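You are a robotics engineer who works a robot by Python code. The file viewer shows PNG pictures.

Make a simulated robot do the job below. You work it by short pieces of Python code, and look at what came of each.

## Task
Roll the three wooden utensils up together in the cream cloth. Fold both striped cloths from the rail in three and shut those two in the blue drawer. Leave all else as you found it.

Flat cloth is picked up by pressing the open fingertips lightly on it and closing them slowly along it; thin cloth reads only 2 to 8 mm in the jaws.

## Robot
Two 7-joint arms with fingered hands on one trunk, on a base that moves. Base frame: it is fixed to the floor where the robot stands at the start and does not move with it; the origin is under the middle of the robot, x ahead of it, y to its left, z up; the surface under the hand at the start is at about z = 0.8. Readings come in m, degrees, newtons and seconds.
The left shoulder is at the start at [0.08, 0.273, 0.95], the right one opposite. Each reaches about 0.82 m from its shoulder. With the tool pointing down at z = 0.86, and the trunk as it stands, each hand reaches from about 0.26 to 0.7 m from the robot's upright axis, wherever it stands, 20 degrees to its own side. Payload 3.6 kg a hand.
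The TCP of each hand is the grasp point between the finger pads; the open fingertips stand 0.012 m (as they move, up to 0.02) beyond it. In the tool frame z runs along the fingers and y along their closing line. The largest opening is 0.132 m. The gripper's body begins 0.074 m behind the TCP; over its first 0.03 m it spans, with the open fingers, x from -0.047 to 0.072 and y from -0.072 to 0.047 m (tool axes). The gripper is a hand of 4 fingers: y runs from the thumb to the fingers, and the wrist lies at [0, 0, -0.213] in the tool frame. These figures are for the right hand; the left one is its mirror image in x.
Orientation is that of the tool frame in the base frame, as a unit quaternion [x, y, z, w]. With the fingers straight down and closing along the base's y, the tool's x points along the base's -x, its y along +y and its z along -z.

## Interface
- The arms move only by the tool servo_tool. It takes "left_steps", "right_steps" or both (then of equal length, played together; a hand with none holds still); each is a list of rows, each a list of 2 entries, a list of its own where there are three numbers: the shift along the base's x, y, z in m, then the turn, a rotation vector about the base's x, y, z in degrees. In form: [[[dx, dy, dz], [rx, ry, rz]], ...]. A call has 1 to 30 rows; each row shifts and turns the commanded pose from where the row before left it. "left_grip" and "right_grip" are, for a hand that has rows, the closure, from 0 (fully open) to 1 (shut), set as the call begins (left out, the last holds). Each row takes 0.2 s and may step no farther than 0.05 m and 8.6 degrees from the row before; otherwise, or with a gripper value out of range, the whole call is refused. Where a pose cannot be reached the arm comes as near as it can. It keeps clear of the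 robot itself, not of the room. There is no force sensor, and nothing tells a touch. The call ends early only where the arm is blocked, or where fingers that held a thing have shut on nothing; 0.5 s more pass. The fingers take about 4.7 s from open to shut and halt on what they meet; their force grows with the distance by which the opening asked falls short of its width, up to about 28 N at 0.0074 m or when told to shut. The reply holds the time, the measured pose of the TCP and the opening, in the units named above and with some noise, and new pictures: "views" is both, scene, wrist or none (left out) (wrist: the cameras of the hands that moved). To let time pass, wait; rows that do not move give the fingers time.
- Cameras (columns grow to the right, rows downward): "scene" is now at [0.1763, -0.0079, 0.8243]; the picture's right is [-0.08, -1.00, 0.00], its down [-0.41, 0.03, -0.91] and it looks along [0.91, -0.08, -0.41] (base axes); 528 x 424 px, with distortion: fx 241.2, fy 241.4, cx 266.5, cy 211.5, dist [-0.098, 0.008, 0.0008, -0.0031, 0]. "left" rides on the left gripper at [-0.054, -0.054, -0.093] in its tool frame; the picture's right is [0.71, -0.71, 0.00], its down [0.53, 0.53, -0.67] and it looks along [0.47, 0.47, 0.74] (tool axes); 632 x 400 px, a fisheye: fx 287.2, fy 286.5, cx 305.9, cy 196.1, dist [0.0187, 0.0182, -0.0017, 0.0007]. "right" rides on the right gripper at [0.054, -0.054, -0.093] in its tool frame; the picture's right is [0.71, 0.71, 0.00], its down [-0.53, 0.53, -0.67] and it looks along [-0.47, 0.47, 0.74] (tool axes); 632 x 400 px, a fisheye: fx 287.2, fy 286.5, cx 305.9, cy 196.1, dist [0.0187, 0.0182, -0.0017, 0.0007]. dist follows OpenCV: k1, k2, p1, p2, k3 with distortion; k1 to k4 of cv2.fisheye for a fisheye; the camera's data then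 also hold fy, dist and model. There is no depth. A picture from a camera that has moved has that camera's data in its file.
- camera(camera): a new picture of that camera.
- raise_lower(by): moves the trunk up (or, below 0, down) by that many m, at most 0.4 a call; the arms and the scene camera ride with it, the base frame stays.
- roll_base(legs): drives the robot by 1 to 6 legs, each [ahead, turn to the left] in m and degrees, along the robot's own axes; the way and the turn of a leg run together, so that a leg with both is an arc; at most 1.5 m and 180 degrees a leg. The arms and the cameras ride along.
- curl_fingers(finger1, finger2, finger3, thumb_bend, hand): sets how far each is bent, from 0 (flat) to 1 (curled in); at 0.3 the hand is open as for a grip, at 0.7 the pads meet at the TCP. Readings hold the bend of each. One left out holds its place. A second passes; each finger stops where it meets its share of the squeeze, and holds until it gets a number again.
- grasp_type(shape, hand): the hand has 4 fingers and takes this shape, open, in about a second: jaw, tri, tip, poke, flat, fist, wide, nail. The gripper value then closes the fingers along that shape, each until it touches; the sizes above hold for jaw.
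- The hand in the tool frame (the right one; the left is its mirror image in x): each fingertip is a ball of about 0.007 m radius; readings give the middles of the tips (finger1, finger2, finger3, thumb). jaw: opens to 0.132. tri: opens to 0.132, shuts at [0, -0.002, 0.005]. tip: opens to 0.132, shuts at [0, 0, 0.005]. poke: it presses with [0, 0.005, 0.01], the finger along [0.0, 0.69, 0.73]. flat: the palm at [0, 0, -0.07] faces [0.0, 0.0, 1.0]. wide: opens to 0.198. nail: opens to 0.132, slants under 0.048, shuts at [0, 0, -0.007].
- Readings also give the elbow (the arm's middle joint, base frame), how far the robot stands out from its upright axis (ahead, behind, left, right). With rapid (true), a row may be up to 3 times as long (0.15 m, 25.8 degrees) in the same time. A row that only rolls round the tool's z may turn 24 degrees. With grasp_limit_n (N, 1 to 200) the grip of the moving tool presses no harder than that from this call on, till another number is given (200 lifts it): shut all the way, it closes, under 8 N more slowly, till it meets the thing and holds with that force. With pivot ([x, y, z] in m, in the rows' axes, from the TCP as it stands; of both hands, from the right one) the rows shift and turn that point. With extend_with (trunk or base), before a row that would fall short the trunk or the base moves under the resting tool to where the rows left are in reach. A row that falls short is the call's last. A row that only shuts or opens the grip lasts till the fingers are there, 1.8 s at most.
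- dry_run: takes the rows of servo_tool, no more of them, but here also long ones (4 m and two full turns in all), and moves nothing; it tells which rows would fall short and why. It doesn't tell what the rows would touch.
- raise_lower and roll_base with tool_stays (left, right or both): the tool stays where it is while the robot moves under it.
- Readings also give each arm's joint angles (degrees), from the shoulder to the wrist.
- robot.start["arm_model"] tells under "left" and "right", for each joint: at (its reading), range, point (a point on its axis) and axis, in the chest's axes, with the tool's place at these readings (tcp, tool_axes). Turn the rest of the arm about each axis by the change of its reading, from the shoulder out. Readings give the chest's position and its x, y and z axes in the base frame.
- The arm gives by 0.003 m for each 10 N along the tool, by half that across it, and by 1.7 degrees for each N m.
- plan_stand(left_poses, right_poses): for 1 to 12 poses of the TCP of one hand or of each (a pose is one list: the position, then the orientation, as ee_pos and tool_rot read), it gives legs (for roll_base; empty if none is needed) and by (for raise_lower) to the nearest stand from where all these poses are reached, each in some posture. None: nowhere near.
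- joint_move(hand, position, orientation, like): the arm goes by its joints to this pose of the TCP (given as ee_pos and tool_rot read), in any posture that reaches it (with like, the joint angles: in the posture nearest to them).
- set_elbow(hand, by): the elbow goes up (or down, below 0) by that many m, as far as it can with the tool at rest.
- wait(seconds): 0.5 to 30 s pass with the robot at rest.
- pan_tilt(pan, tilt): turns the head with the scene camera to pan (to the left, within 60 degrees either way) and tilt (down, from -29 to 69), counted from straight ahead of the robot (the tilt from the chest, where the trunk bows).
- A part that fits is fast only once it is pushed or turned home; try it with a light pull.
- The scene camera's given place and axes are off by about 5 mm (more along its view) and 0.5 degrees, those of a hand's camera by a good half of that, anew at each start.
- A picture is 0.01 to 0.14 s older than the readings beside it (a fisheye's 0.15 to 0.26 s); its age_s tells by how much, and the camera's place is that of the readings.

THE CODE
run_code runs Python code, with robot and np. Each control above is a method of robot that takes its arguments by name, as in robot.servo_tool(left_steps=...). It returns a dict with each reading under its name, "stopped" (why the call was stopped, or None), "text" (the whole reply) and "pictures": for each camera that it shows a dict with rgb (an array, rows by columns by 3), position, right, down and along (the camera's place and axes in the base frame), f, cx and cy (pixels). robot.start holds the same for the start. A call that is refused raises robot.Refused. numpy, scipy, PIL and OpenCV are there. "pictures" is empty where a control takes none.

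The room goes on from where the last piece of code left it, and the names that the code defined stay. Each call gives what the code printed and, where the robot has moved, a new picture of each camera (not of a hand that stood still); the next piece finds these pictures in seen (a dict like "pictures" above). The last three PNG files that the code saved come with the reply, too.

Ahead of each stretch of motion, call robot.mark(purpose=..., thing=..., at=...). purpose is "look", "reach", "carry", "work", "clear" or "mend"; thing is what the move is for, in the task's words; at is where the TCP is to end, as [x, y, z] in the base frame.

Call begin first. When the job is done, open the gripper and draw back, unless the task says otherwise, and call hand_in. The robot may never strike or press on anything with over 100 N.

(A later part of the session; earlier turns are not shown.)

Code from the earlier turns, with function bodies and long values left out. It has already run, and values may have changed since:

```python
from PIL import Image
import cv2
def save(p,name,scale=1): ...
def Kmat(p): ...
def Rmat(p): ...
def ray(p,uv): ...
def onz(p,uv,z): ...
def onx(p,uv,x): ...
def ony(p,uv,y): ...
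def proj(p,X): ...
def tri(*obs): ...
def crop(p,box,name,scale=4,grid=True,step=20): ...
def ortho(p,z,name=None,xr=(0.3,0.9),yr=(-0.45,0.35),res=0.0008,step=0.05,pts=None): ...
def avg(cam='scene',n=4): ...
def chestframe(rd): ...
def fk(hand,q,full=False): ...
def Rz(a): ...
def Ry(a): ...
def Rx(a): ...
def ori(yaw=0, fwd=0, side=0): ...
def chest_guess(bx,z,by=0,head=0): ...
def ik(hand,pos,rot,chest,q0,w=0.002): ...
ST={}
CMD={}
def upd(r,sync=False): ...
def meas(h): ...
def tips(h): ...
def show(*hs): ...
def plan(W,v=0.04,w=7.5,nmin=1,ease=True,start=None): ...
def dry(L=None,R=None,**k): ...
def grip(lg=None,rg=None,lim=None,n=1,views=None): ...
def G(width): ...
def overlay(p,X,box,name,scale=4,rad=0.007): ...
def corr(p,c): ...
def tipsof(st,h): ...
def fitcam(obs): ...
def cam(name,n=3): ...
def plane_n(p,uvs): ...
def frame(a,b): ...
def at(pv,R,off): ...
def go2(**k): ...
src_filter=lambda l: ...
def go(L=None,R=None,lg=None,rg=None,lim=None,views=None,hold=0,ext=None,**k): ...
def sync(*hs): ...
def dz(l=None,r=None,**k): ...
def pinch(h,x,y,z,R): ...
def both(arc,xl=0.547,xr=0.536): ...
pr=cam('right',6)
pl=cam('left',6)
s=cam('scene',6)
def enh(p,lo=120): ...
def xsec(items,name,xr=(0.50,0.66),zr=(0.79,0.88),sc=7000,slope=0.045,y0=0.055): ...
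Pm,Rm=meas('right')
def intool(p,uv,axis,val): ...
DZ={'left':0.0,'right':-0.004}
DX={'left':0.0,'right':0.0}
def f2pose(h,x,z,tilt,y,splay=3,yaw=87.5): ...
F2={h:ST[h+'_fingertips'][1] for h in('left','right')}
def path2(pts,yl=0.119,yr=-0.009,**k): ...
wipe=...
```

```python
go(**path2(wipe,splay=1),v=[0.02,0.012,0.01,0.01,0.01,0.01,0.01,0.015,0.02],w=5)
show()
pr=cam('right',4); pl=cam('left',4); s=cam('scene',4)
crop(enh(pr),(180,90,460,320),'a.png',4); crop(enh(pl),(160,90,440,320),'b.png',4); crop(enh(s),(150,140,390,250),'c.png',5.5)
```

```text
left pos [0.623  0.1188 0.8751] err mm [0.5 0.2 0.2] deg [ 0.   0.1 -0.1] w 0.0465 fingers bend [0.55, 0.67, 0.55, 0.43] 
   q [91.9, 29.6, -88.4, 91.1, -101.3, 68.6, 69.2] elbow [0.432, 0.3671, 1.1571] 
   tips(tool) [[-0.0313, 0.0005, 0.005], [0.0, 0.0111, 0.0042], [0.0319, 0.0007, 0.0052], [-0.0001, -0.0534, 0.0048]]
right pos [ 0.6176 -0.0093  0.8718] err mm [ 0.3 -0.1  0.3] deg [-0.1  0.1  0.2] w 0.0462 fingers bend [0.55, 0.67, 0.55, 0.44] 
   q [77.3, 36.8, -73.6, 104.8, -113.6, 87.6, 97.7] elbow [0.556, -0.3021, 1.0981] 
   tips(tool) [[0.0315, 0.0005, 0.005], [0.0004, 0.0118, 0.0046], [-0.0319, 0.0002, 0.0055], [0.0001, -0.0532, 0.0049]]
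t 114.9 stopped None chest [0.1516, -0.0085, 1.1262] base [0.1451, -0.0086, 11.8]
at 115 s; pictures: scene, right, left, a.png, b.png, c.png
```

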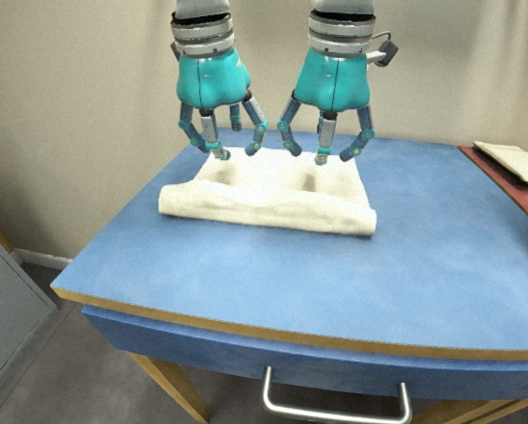

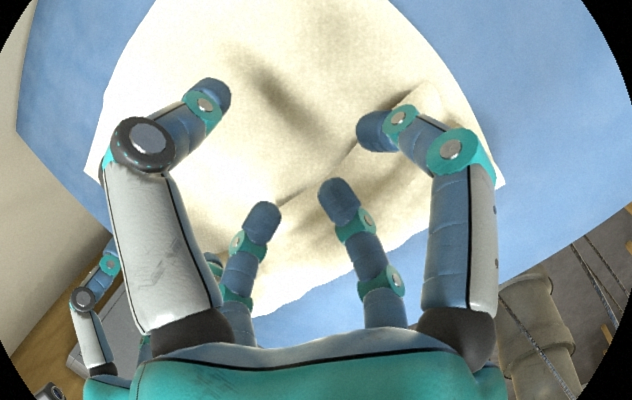

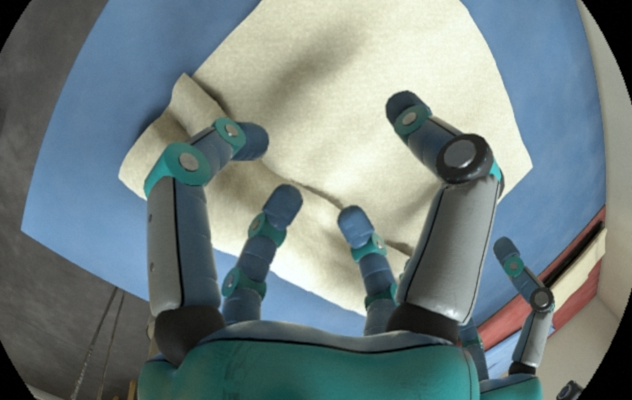

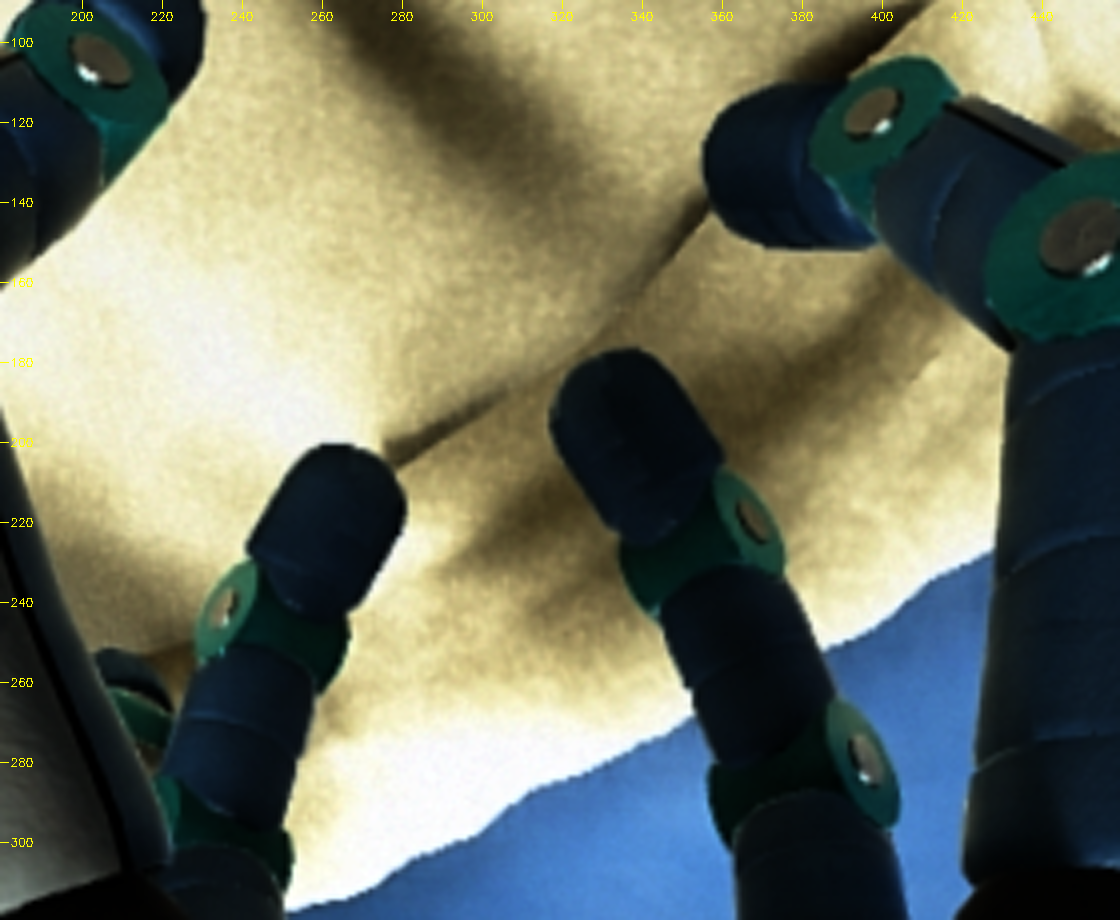

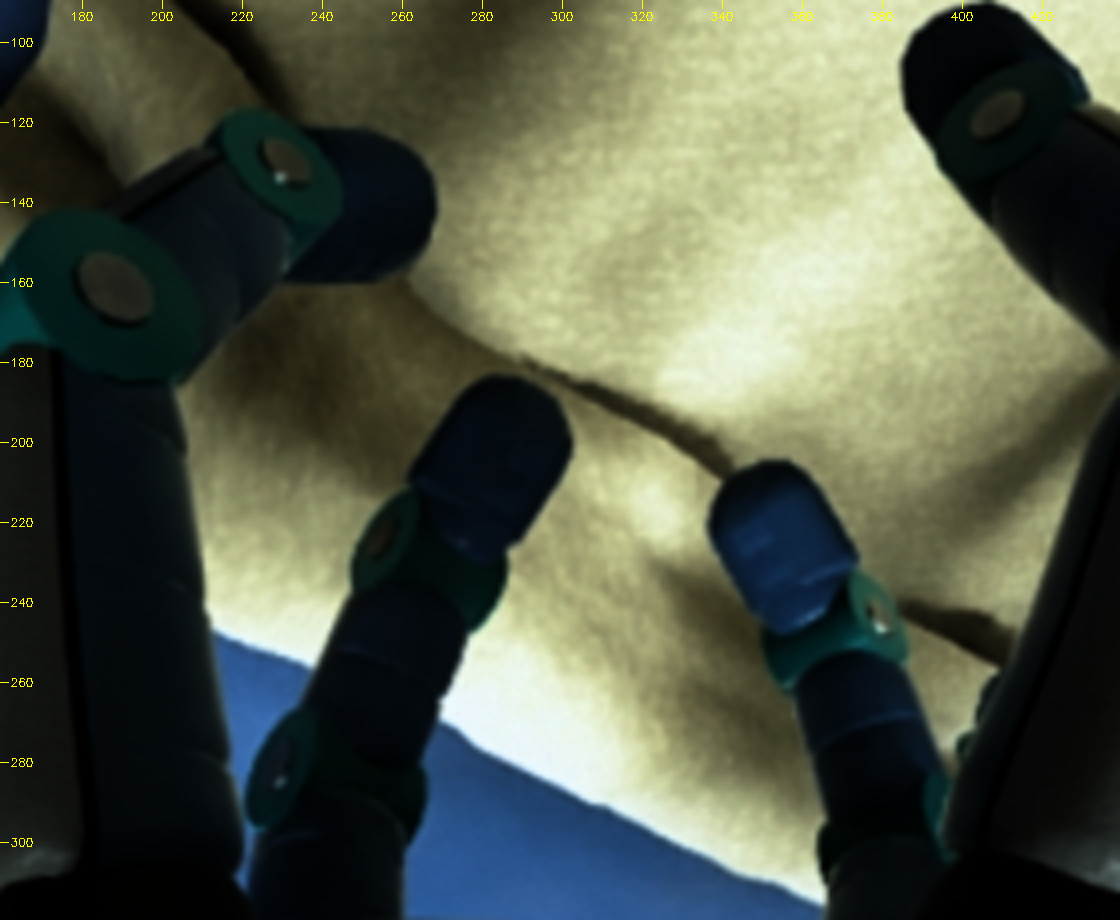

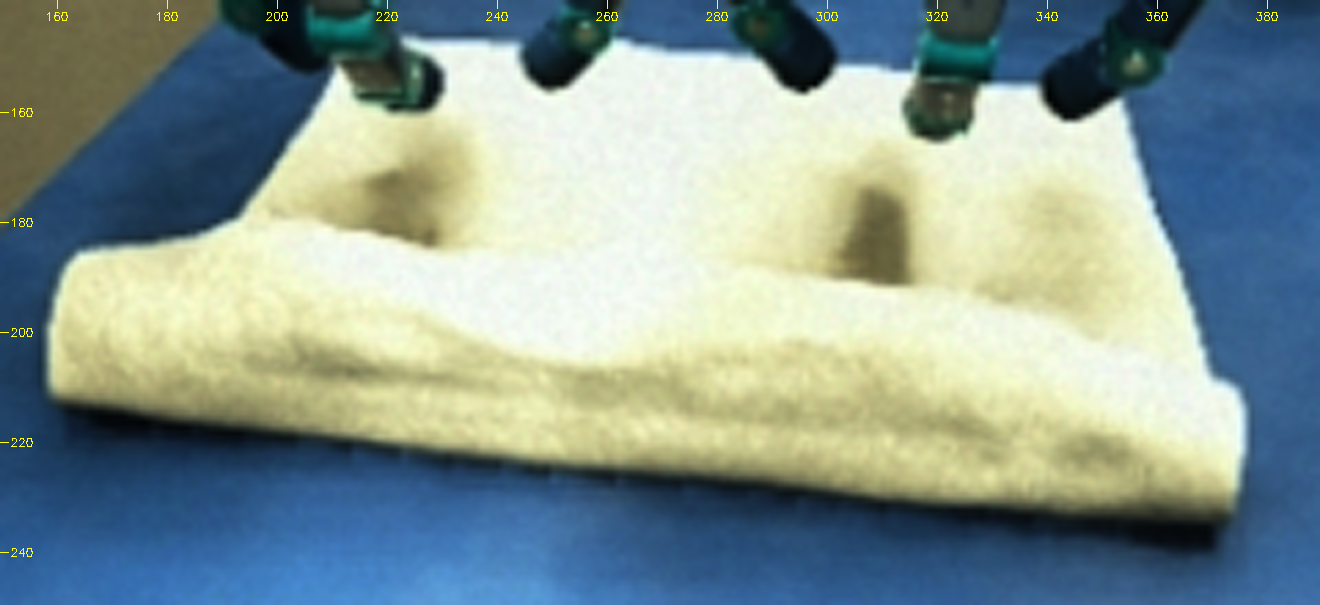

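```python
print('edge R',onz(pr,[(400,100),(350,148),(300,193),(280,203)],0.803),'L',onz(pl,[(215,95),(262,162),(300,182),(340,207),(400,248)],0.807))
xsec([(pr,[(420,230),(387,252),(350,270),(300,296),(270,312)],(255,0,0),0.004),
      (pl,[(215,248),(235,256),(275,273),(320,294),(360,314)],(0,150,0),0),
      (s,[(200,180),(230,184),(260,185.5),(300,190),(330,193),(240,221),(300,228)],(0,0,255),0)],'a.png')
F2={h:ST[h+'_fingertips'][1] for h in('left','right')}
dry(**path2([(0.585,0.872,35),(0.566,0.862,56),(0.566,0.848,56),(0.67,0.846,56)],splay=1),v=0.02)
```

```text
edge R [[ 0.6055 -0.0534  0.803 ]
 [ 0.6023 -0.0098  0.803 ]
 [ 0.6003  0.0399  0.803 ]
 [ 0.6041  0.0581  0.803 ]] L [[ 0.6191  0.1715  0.807 ]
 [ 0.6011  0.1215  0.807 ]
 [ 0.6047  0.0911  0.807 ]
 [ 0.6065  0.0521  0.807 ]
 [ 0.6079 -0.0299  0.807 ]]
rows 13 every row is in reach
left fingertips at the last pose, as now bent (base frame): [[0.681, 0.15, 0.855], [0.673, 0.119, 0.845], [0.679, 0.087, 0.854], [0.709, 0.117, 0.899]]
right fingertips at the last pose, as now bent (base frame): [[0.673, -0.04, 0.85], [0.667, -0.008, 0.842], [0.674, 0.023, 0.853], [0.703, -0.012, 0.895]]
at 115 s; pictures: scene, a.png
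```

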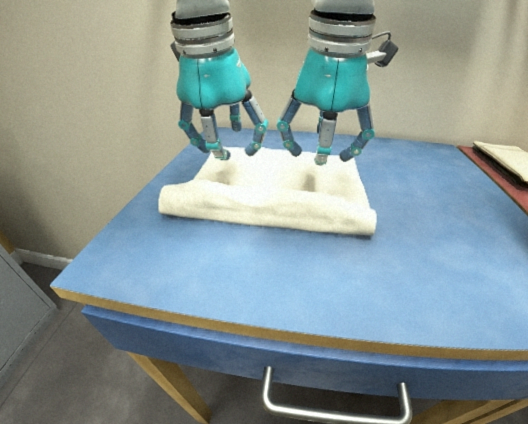

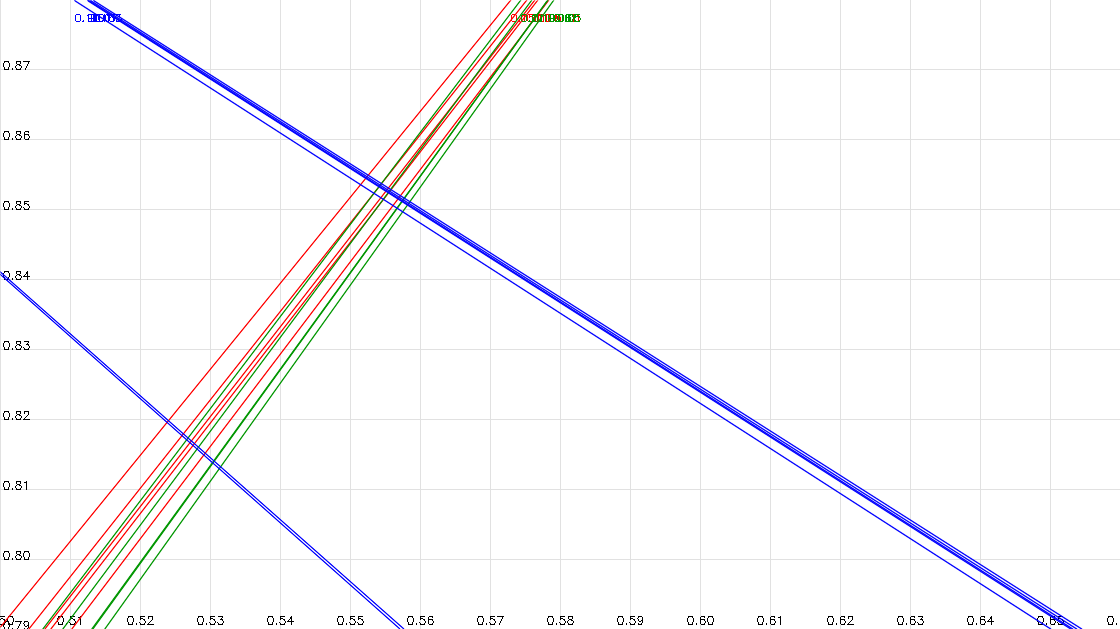

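```python
robot.mark(purpose="work",thing="cream cloth with the utensils: roll it up",at=[0.67,-0.008,0.85])
sync()
go(**path2([(0.588,0.872,35),(0.566,0.860,56),(0.565,0.8475,56)],splay=1),v=[0.02,0.02,0.004],w=7)
show()
def f2(h): 
    t=tips(h)[1]; return np.array([t[0]-0.045*(t[1]-0.055),t[1],t[2]-DZ[h]]).round(4)
print(f2('left'),f2('right'))
```

```text
left pos [0.5705 0.1189 0.859 ] err mm [-0.1  0.2 -0. ] deg [ 0.3  0.1 -0.3] w 0.0465 fingers bend [0.55, 0.68, 0.55, 0.43] 
   q [89.7, 27.6, -108.1, 122.0, -163.8, 84.4, 120.9] elbow [0.432, 0.3641, 1.132] 
   tips(tool) [[-0.0313, 0.0005, 0.005], [0.0006, 0.0107, 0.0051], [0.0319, 0.0007, 0.0052], [-0.0001, -0.0534, 0.0048]]
right pos [ 0.5639 -0.0091  0.8559] err mm [-1.   0.2  0. ] deg [-0.1  0.3  0.2] w 0.0462 fingers bend [0.55, 0.68, 0.55, 0.44] 
   q [92.3, 19.6, -109.6, 122.6, -146.2, 103.7, 147.0] elbow [0.5502, -0.1931, 1.134] 
   tips(tool) [[0.0315, 0.0005, 0.005], [-0.0001, 0.0105, 0.0045], [-0.0319, 0.0002, 0.0055], [0.0001, -0.0532, 0.0049]]
t 117.6 stopped None chest [0.1512, -0.0087, 1.1264] base [0.145, -0.0086, 11.8]
[0.5659 0.1186 0.8473] [ 0.5646 -0.0084  0.8487]
at 118 s; pictures: scene, right, left
```

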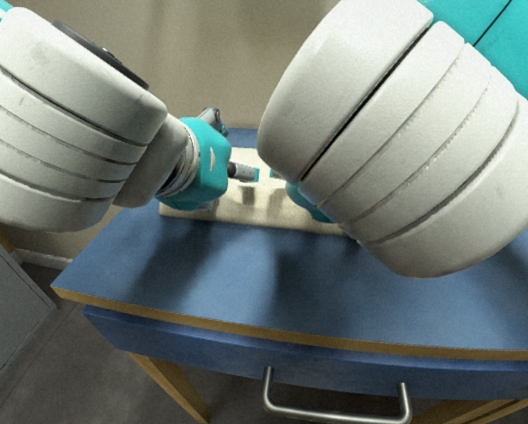

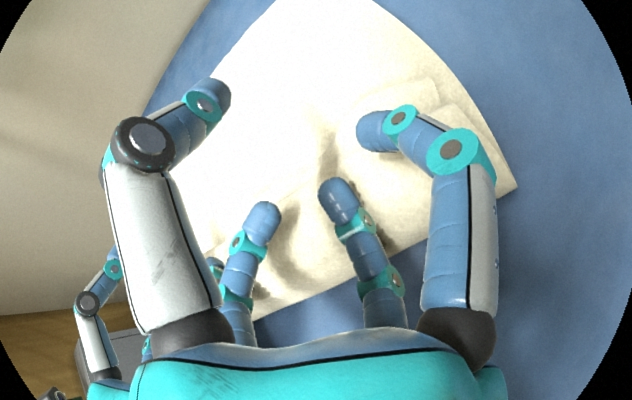

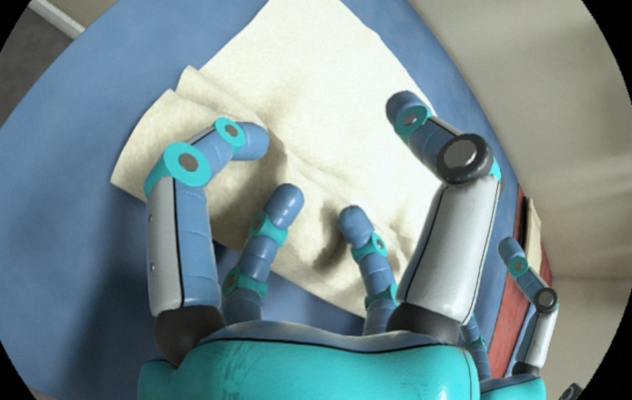

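```python
dz(-0.0025,-0.0025); show(); print(f2('left'),f2('right'))
```

```text
{'left': ([0.5706, 0.119, 0.8568], np.float64(0.3)), 'right': ([0.5651, -0.0088, 0.8536], np.float64(0.2))}
left pos [0.5706 0.119  0.8568] err mm [0.  0.3 0.3] deg [ 0.3  0.1 -0.3] w 0.0465 fingers bend [0.55, 0.67, 0.55, 0.43] 
   q [90.3, 27.1, -109.2, 121.9, -163.8, 84.1, 122.0] elbow [0.4331, 0.3609, 1.135] 
   tips(tool) [[-0.0313, 0.0005, 0.005], [-0.0004, 0.0118, 0.0049], [0.0319, 0.0007, 0.0052], [-0.0001, -0.0534, 0.0048]]
right pos [ 0.5651 -0.0088  0.8536] err mm [0.2 0.5 0.2] deg [-0.   0.1  0.2] w 0.0462 fingers bend [0.55, 0.67, 0.55, 0.44] 
   q [92.1, 19.5, -109.8, 122.2, -146.6, 103.6, 147.0] elbow [0.5499, -0.193, 1.1319] 
   tips(tool) [[0.0315, 0.0005, 0.005], [-0.0001, 0.0121, 0.0055], [-0.0319, 0.0002, 0.0055], [0.0001, -0.0532, 0.0049]]
t 118.6 stopped None chest [0.1514, -0.0089, 1.1263] base [0.1451, -0.0086, 11.8]
[0.5651 0.1198 0.8443] [ 0.5657 -0.008   0.8445]
at 119 s; pictures: scene
```

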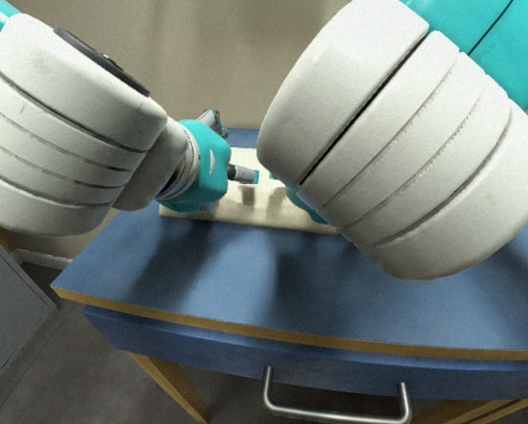

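```python
def err(h): return (meas(h)[0][2]-CMD[h][0][2])*1000
def fdef(h,ref=0.0115): return (ref-ST[h+'_fingertips'][1][1])*1000
def press(step=0.003,nmax=6,thr=1.6):
    for i in range(nmax):
        need=[h for h in('left','right') if err(h)+max(0,fdef(h)-0.5)<thr]
        if not need: break
        dz(-step if 'left' in need else None,-step if 'right' in need else None)
        print('   ',[(f2(h),round(fdef(h),1),ST[h+'_bend'][1]) for h in('left','right')])
press(nmax=3)
pr=cam('right'); pl=cam('left'); crop(enh(pr),(200,60,540,330),'a.png',3.5); crop(enh(pl),(90,50,430,330),'b.png',3.5)
```

```text
{'left': ([0.571, 0.1184, 0.8536], np.float64(0.1)), 'right': ([0.5647, -0.0091, 0.8502], np.float64(-0.2))}
    [(array([0.5656, 0.1192, 0.8411]), -0.3, 0.67), (array([ 0.5653, -0.0083,  0.8411]), -0.6, 0.67)]
{'left': ([0.5708, 0.1183, 0.8507], np.float64(0.2)), 'right': ([0.5642, -0.0092, 0.8468], np.float64(-0.6))}
    [(array([0.5654, 0.1191, 0.8382]), -0.3, 0.67), (array([ 0.5648, -0.0084,  0.8377]), -0.6, 0.67)]
{'left': ([0.5707, 0.1185, 0.8482], np.float64(0.7)), 'right': ([0.5639, -0.0087, 0.8442], np.float64(-0.2))}
    [(array([0.5653, 0.1193, 0.8357]), -0.3, 0.67), (array([ 0.5645, -0.0079,  0.8351]), -0.6, 0.67)]
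at 121 s; pictures: scene, right, left, a.png, b.png
```

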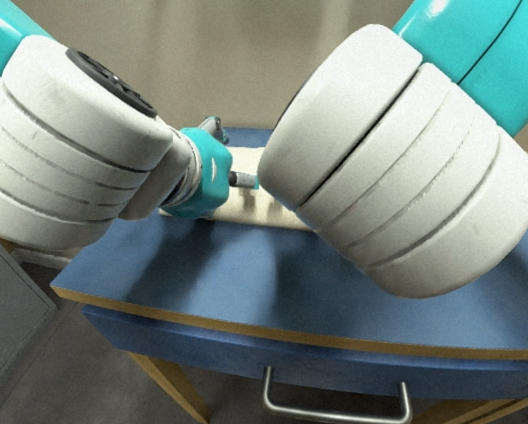

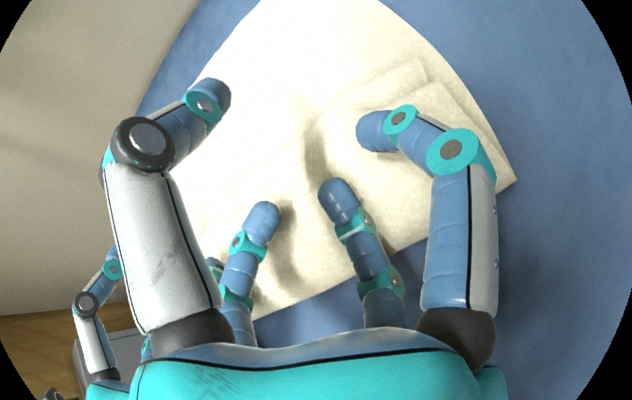

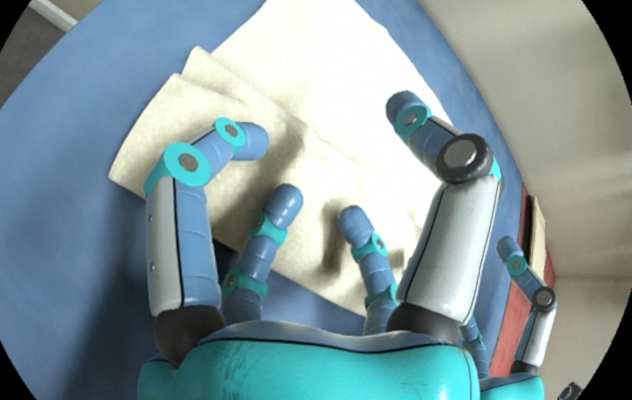

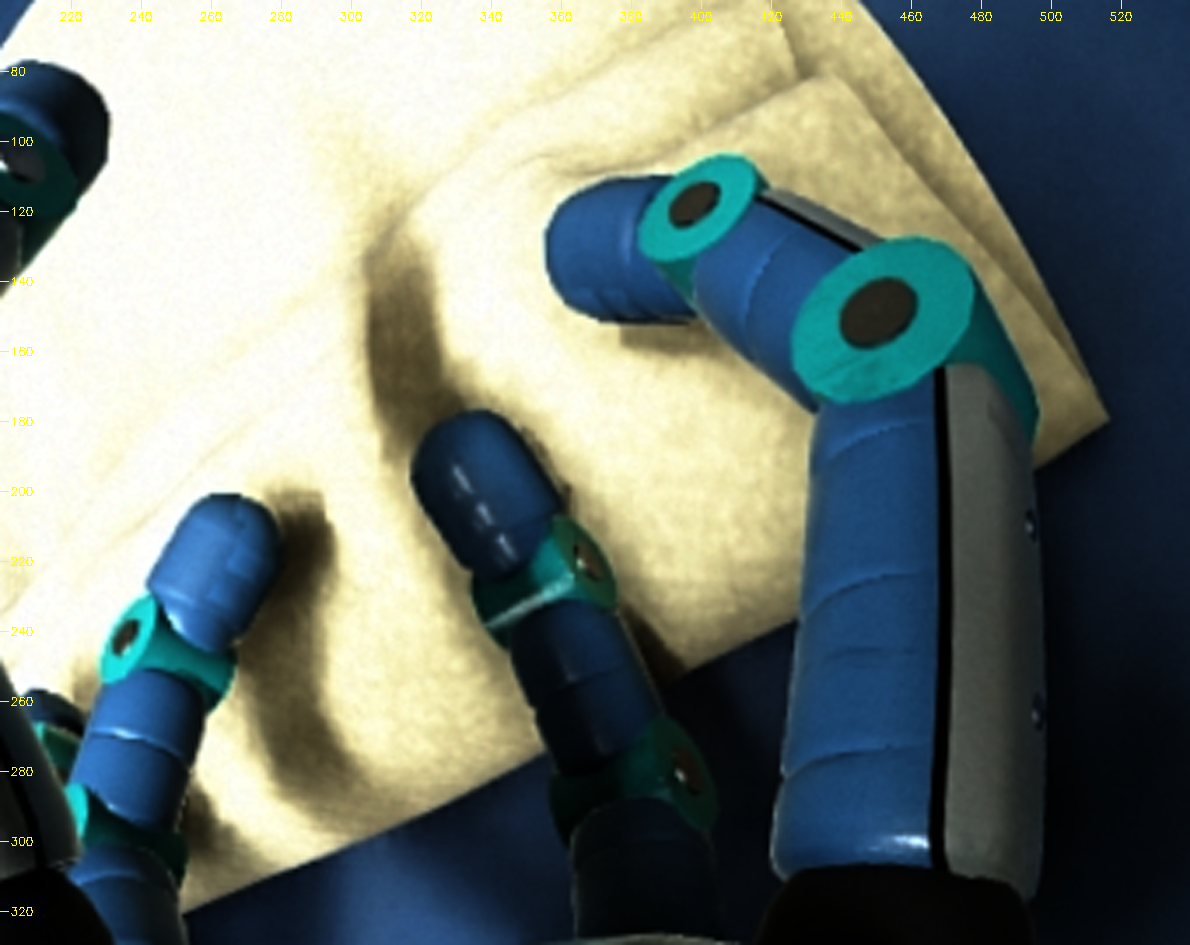

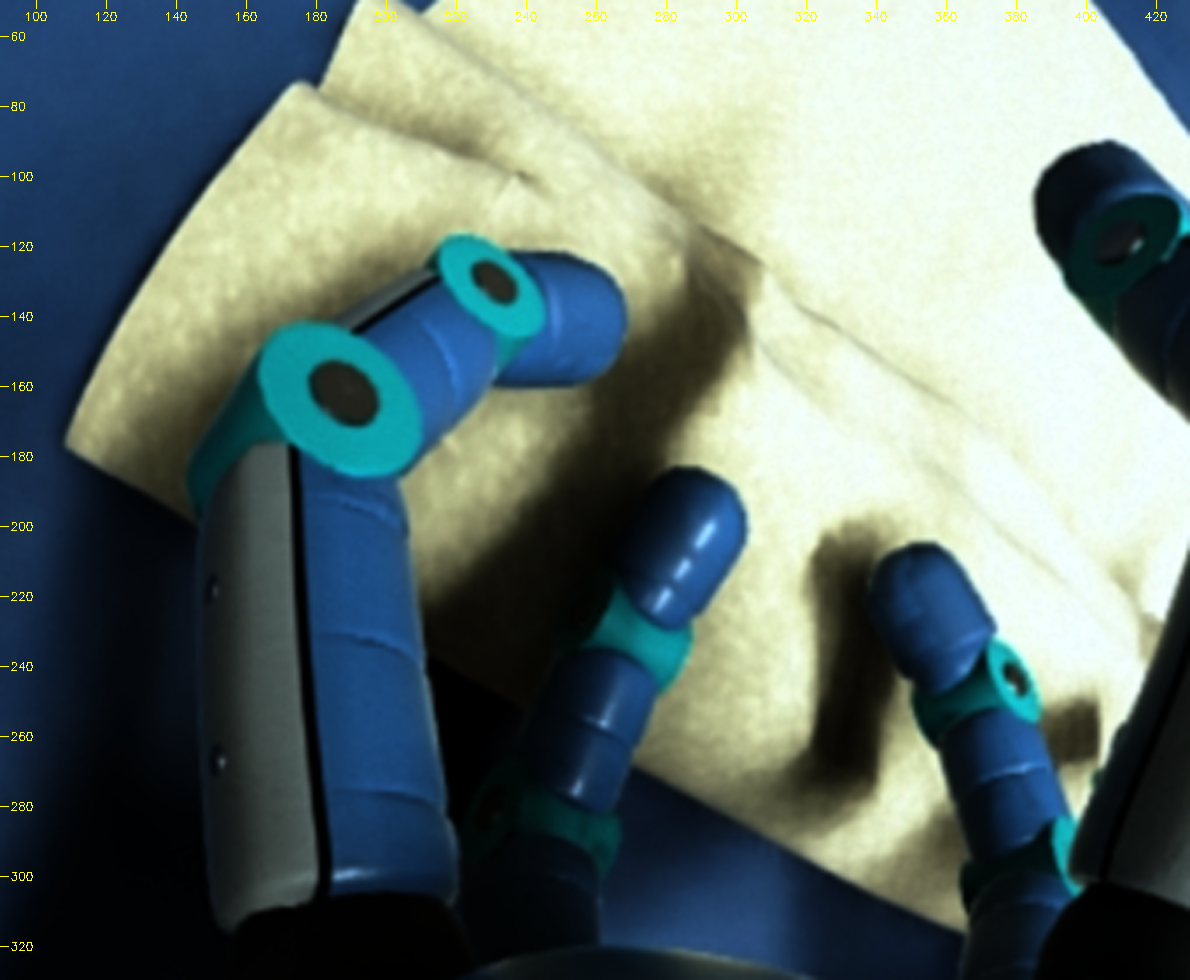

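```python
press(nmax=3)
show()
pr=cam('right'); pl=cam('left'); crop(enh(pr),(200,30,540,330),'a.png',3); crop(enh(pl),(90,20,430,330),'b.png',3)
```

```text
{'left': ([0.5706, 0.1182, 0.8453], np.float64(0.8)), 'right': ([0.5643, -0.0089, 0.8411], np.float64(-0.3))}
    [(array([0.5656, 0.1193, 0.8332]), 0.3, 0.68), (array([ 0.5649, -0.0081,  0.832 ]), -0.6, 0.67)]
{'left': ([0.57, 0.1184, 0.8428], np.float64(1.3)), 'right': ([0.5642, -0.0088, 0.8388], np.float64(0.4))}
    [(array([0.567 , 0.1187, 0.8346]), 4.6, 0.7), (array([ 0.5649, -0.0085,  0.8324]), 1.7, 0.69)]
left pos [0.57   0.1184 0.8428] err mm [-0.6 -0.3  1.3] deg [ 0.3  0.1 -0.3] w 0.0465 fingers bend [0.55, 0.7, 0.55, 0.43] 
   q [92.8, 24.2, -114.1, 120.0, -163.7, 82.5, 127.4] elbow [0.4378, 0.3439, 1.1419] 
   tips(tool) [[-0.0313, 0.0005, 0.005], [-0.0001, 0.0069, 0.0045], [0.0319, 0.0007, 0.0052], [-0.0001, -0.0534, 0.0048]]
right pos [ 0.5642 -0.0088  0.8388] err mm [-0.7  0.5  0.4] deg [-0.   0.1  0.2] w 0.0462 fingers bend [0.55, 0.69, 0.55, 0.44] 
   q [90.4, 18.4, -111.3, 120.5, -148.2, 103.0, 147.6] elbow [0.549, -0.1901, 1.1208] 
   tips(tool) [[0.0315, 0.0005, 0.005], [0.0003, 0.0098, 0.0041], [-0.0319, 0.0002, 0.0055], [0.0001, -0.0532, 0.0049]]
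t 121.9 stopped None chest [0.151, -0.0088, 1.1269] base [0.1451, -0.0086, 11.8]
at 122 s; pictures: scene, right, left, a.png, b.png
```

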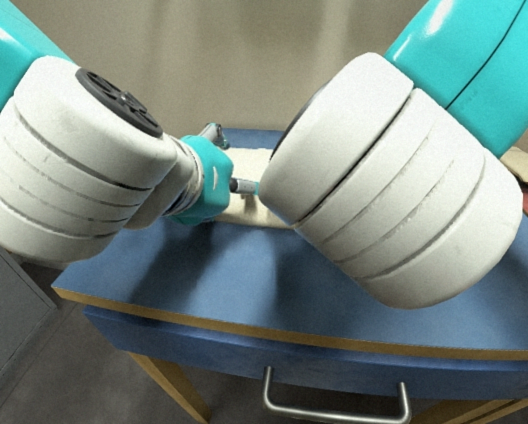

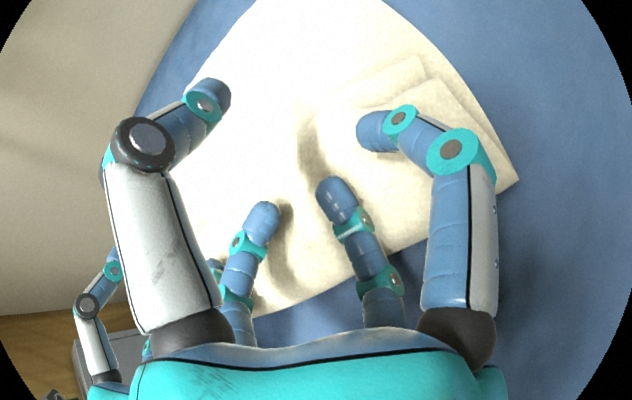

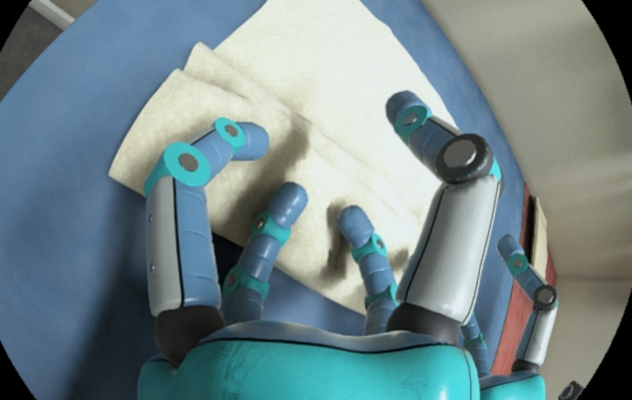

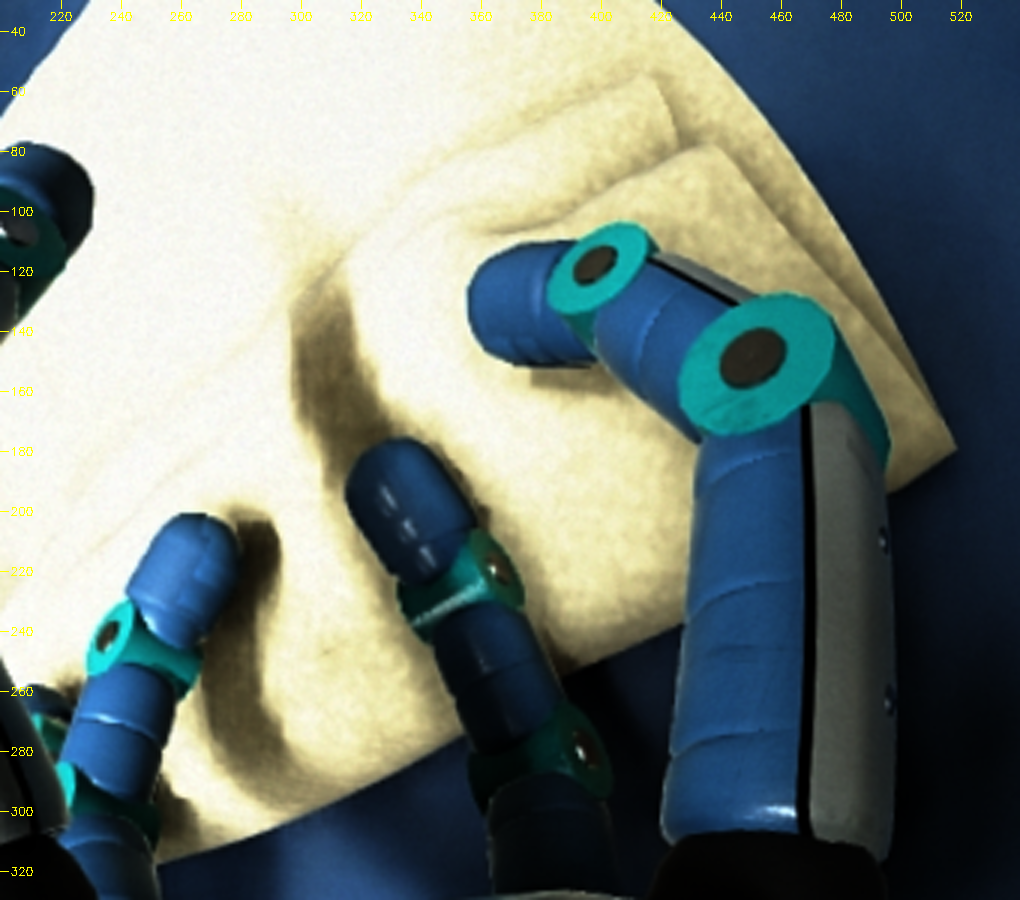

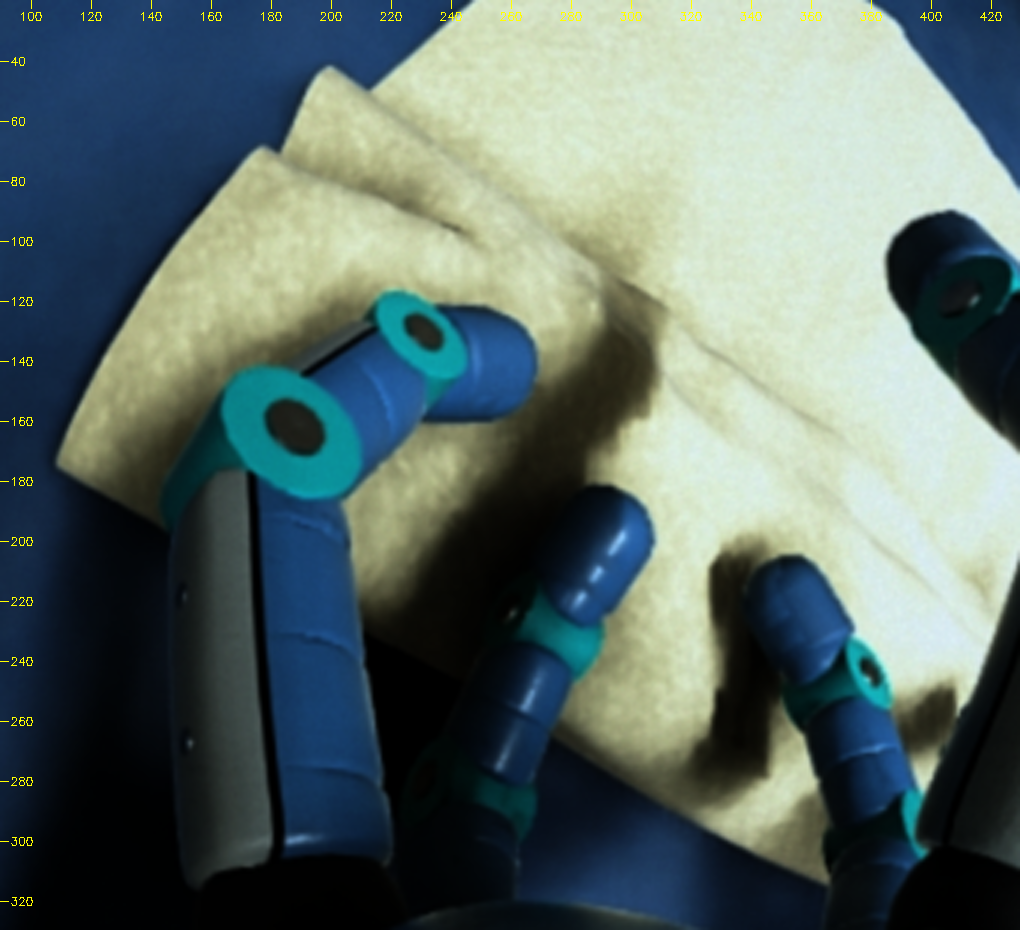

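```python
def mv(dx,dzl=0,dzr=0,v=0.008,**k):
    d=np.array([np.cos(np.radians(-2.5)),np.sin(np.radians(-2.5)),0])*dx
    go(L=[(CMD['left'][0]+d+[0,0,dzl],None)],R=[(CMD['right'][0]+d+[0,0,dzr],None)],v=v,**k)
    print([(f2(h),round(fdef(h),1),round(err(h),1)) for h in('left','right')])
mv(0.048,0,-0.0025)
pr=cam('right'); pl=cam('left'); s=cam('scene'); crop(enh(pr),(200,30,540,330),'a.png',3); crop(enh(pl),(90,20,430,330),'b.png',3)
```

```text
[(array([0.6123, 0.1172, 0.8332]), 1.3, np.float64(2.8)), (array([ 0.6132, -0.0094,  0.835 ]), 4.2, np.float64(3.4))]
at 124 s; pictures: scene, right, left, a.png, b.png
```

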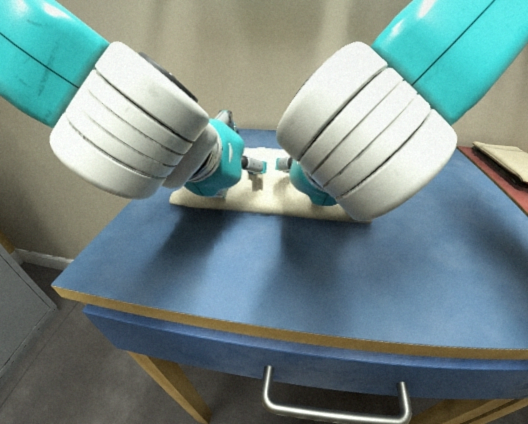

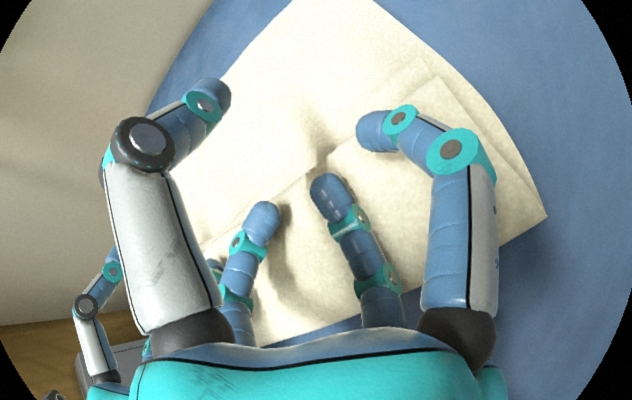

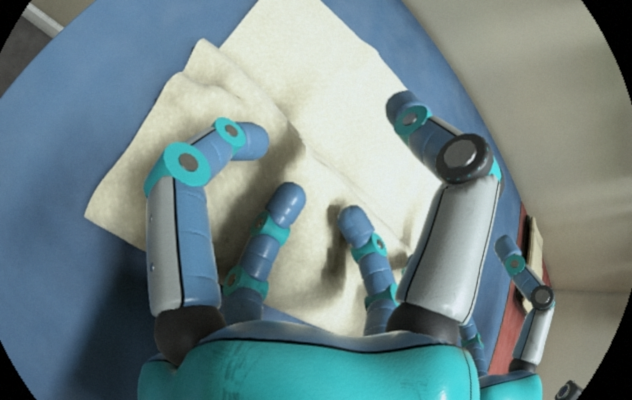

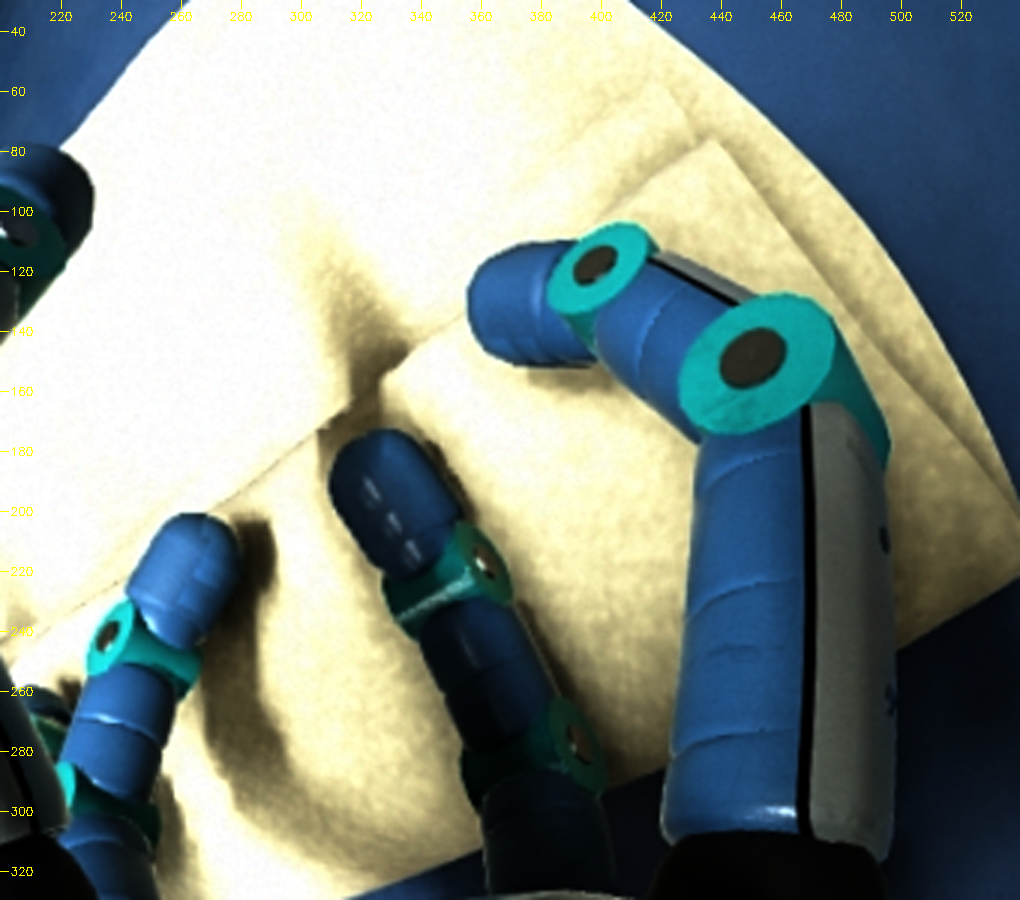

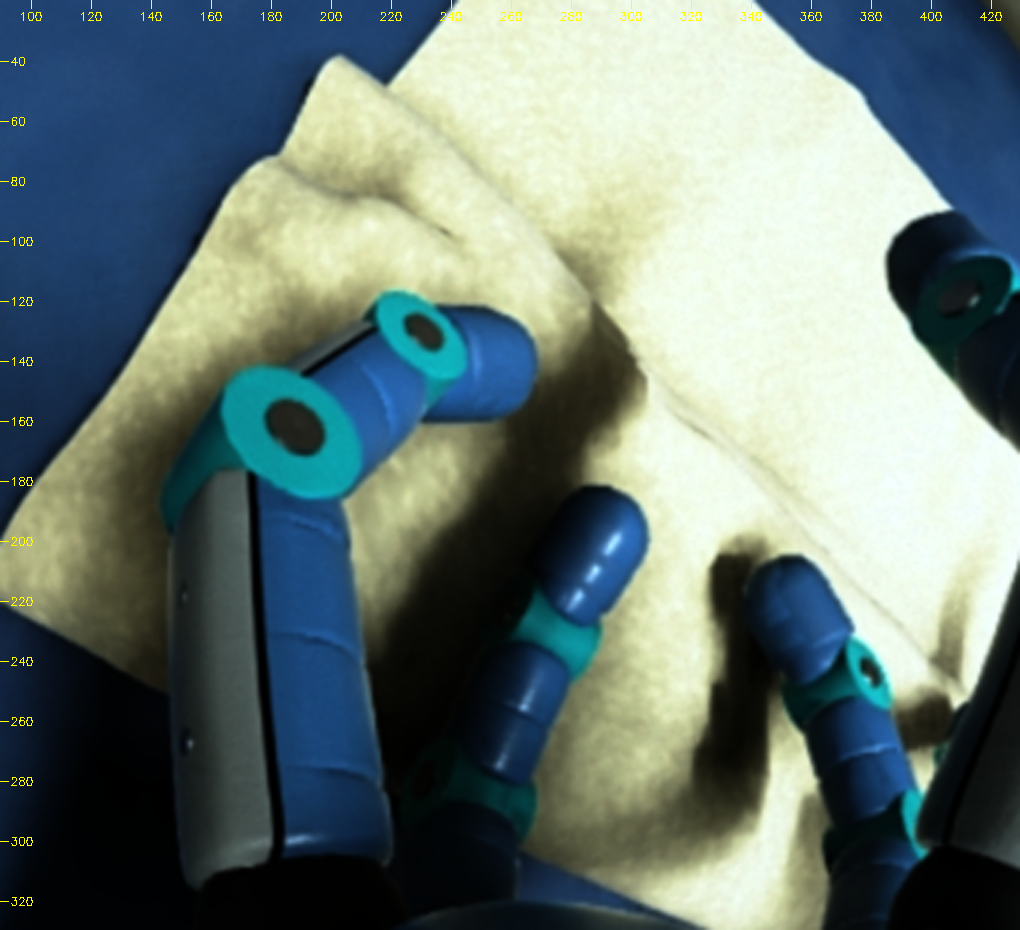

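```python
print('edge L',onz(pl,[(202,38),(240,68),(287,118),(320,163),(360,203),(400,243)],0.806))
print('edge R',onz(pr,[(417,55),(380,85),(335,148),(290,187),(215,240)],0.803))
print('back',onz(s,[(170,204),(220,210),(290,216),(368,222)],0.802))
print('far edge',onz(pl,[(345,22),(378,52),(405,88)],0.804))
show()
```

```text
edge L [[ 0.6741  0.1961  0.806 ]
 [ 0.6733  0.1678  0.806 ]
 [ 0.6658  0.1277  0.806 ]
 [ 0.6551  0.0945  0.806 ]
 [ 0.65    0.0525  0.806 ]
 [ 0.6442 -0.0026  0.806 ]]
edge R [[ 0.6481 -0.0776  0.803 ]
 [ 0.6491 -0.0525  0.803 ]
 [ 0.6383 -0.0119  0.803 ]
 [ 0.6385  0.0267  0.803 ]
 [ 0.6485  0.1175  0.803 ]]
back [[ 0.5688  0.1981  0.802 ]
 [ 0.5647  0.1197  0.802 ]
 [ 0.5647  0.0204  0.802 ]
 [ 0.5662 -0.0862  0.802 ]]
far edge [[0.7818 0.1257 0.804 ]
 [0.7869 0.0846 0.804 ]
 [0.7813 0.0415 0.804 ]]
left pos [0.6169 0.1168 0.8443] err mm [-1.7  0.2  2.8] deg [-0.1 -0.1 -0.2] w 0.0465 fingers bend [0.55, 0.68, 0.55, 0.43] 
   q [94.0, 24.4, -113.3, 111.3, -162.0, 73.6, 124.7] elbow [0.4379, 0.3429, 1.1488] 
   tips(tool) [[-0.0313, 0.0005, 0.005], [-0.0002, 0.0102, 0.0047], [0.0319, 0.0007, 0.0052], [-0.0001, -0.0534, 0.0048]]
right pos [ 0.611  -0.0105  0.8393] err mm [-1.9  0.9  3.4] deg [0.  0.1 0.4] w 0.0462 fingers bend [0.55, 0.71, 0.55, 0.44] 
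   q [91.5, 23.0, -112.0, 115.7, -149.9, 94.7, 142.8] elbow [0.5549, -0.2121, 1.1341] 
   tips(tool) [[0.0315, 0.0005, 0.005], [-0.0006, 0.0073, 0.0041], [-0.0319, 0.0002, 0.0055], [0.0001, -0.0532, 0.0049]]
t 123.9 stopped None chest [0.1501, -0.0088, 1.1265] base [0.1451, -0.0086, 11.8]
at 124 s; pictures: none, as the robot has not moved
```

```python
mv(0.012,0,0)
sync()
robot.mark(purpose="reach",thing="bundle of utensils in the cream cloth, to lift it onto the hem",at=[0.598,0.05,0.815])
Lobs=Rx(-30)*ori(132.5)
go(L=[(CMD['left'][0]+[0,0.005,0.025],ori(90,50)),((0.61,0.21,0.89),ori(112,22)),((0.60,0.29,0.865),Lobs)],
   R=[(CMD['right'][0]+[0,0,0.025],ori(86,50)),((0.61,0.01,0.88),ori(64,24)),((0.598,0.05,0.862),ori(42.5))],v=[0.015,0.03,0.03],w=7)
upd(robot.grasp_type(shape='jaw',hand='right'))
show()
pr=cam('right'); pl=cam('left'); s=cam('scene')
ortho(enh(pr),0.811,'a.png',xr=(0.52,0.70),yr=(-0.03,0.22),res=0.0003,step=0.02,pts=tips('right')); crop(enh(pl),(200,100,440,300),'b.png',5);crop(enh(s),(150,140,390,250),'c.png',5)
```

```text
[(array([0.6255, 0.1163, 0.834 ]), 2.5, np.float64(2.5)), (array([ 0.6259, -0.0101,  0.8351]), 4.2, np.float64(3.5))]
left pos [0.6006 0.29   0.8627] err mm [ 0.6  0.  -2.3] deg [ 0.1 -0.1 -0.2] w 0.0465 fingers bend [0.55, 0.67, 0.55, 0.43] 
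   q [80.2, 56.6, -89.3, 81.8, -54.2, 59.1, 57.4] elbow [0.3471, 0.5001, 1.1428] 
   tips(tool) [[-0.0313, 0.0005, 0.005], [-0.0001, 0.0123, 0.0049], [0.0319, 0.0007, 0.0052], [-0.0001, -0.0534, 0.0048]]
right pos [0.5985 0.0493 0.858 ] err mm [ 0.5 -0.7 -4. ] deg [-0.1  0.2 -0.2] w 0.131 jaw bend [0.31, 0.31, 0.31, 0.31] 
   q [86.8, 26.5, -82.6, 85.3, -91.3, 79.4, 135.3] elbow [0.557, -0.232, 1.1271] 
   tips(tool) [[0.0706, 0.0, 0.0058], [-0.0001, 0.0696, 0.0054], [-0.0709, 0.0, 0.0063], [0.0005, -0.0715, 0.006]]
t 129.5 stopped None chest [0.1516, -0.0088, 1.1266] base [0.1451, -0.0086, 11.8]
at 129 s; pictures: scene, right, left, a.png, b.png, c.png
```

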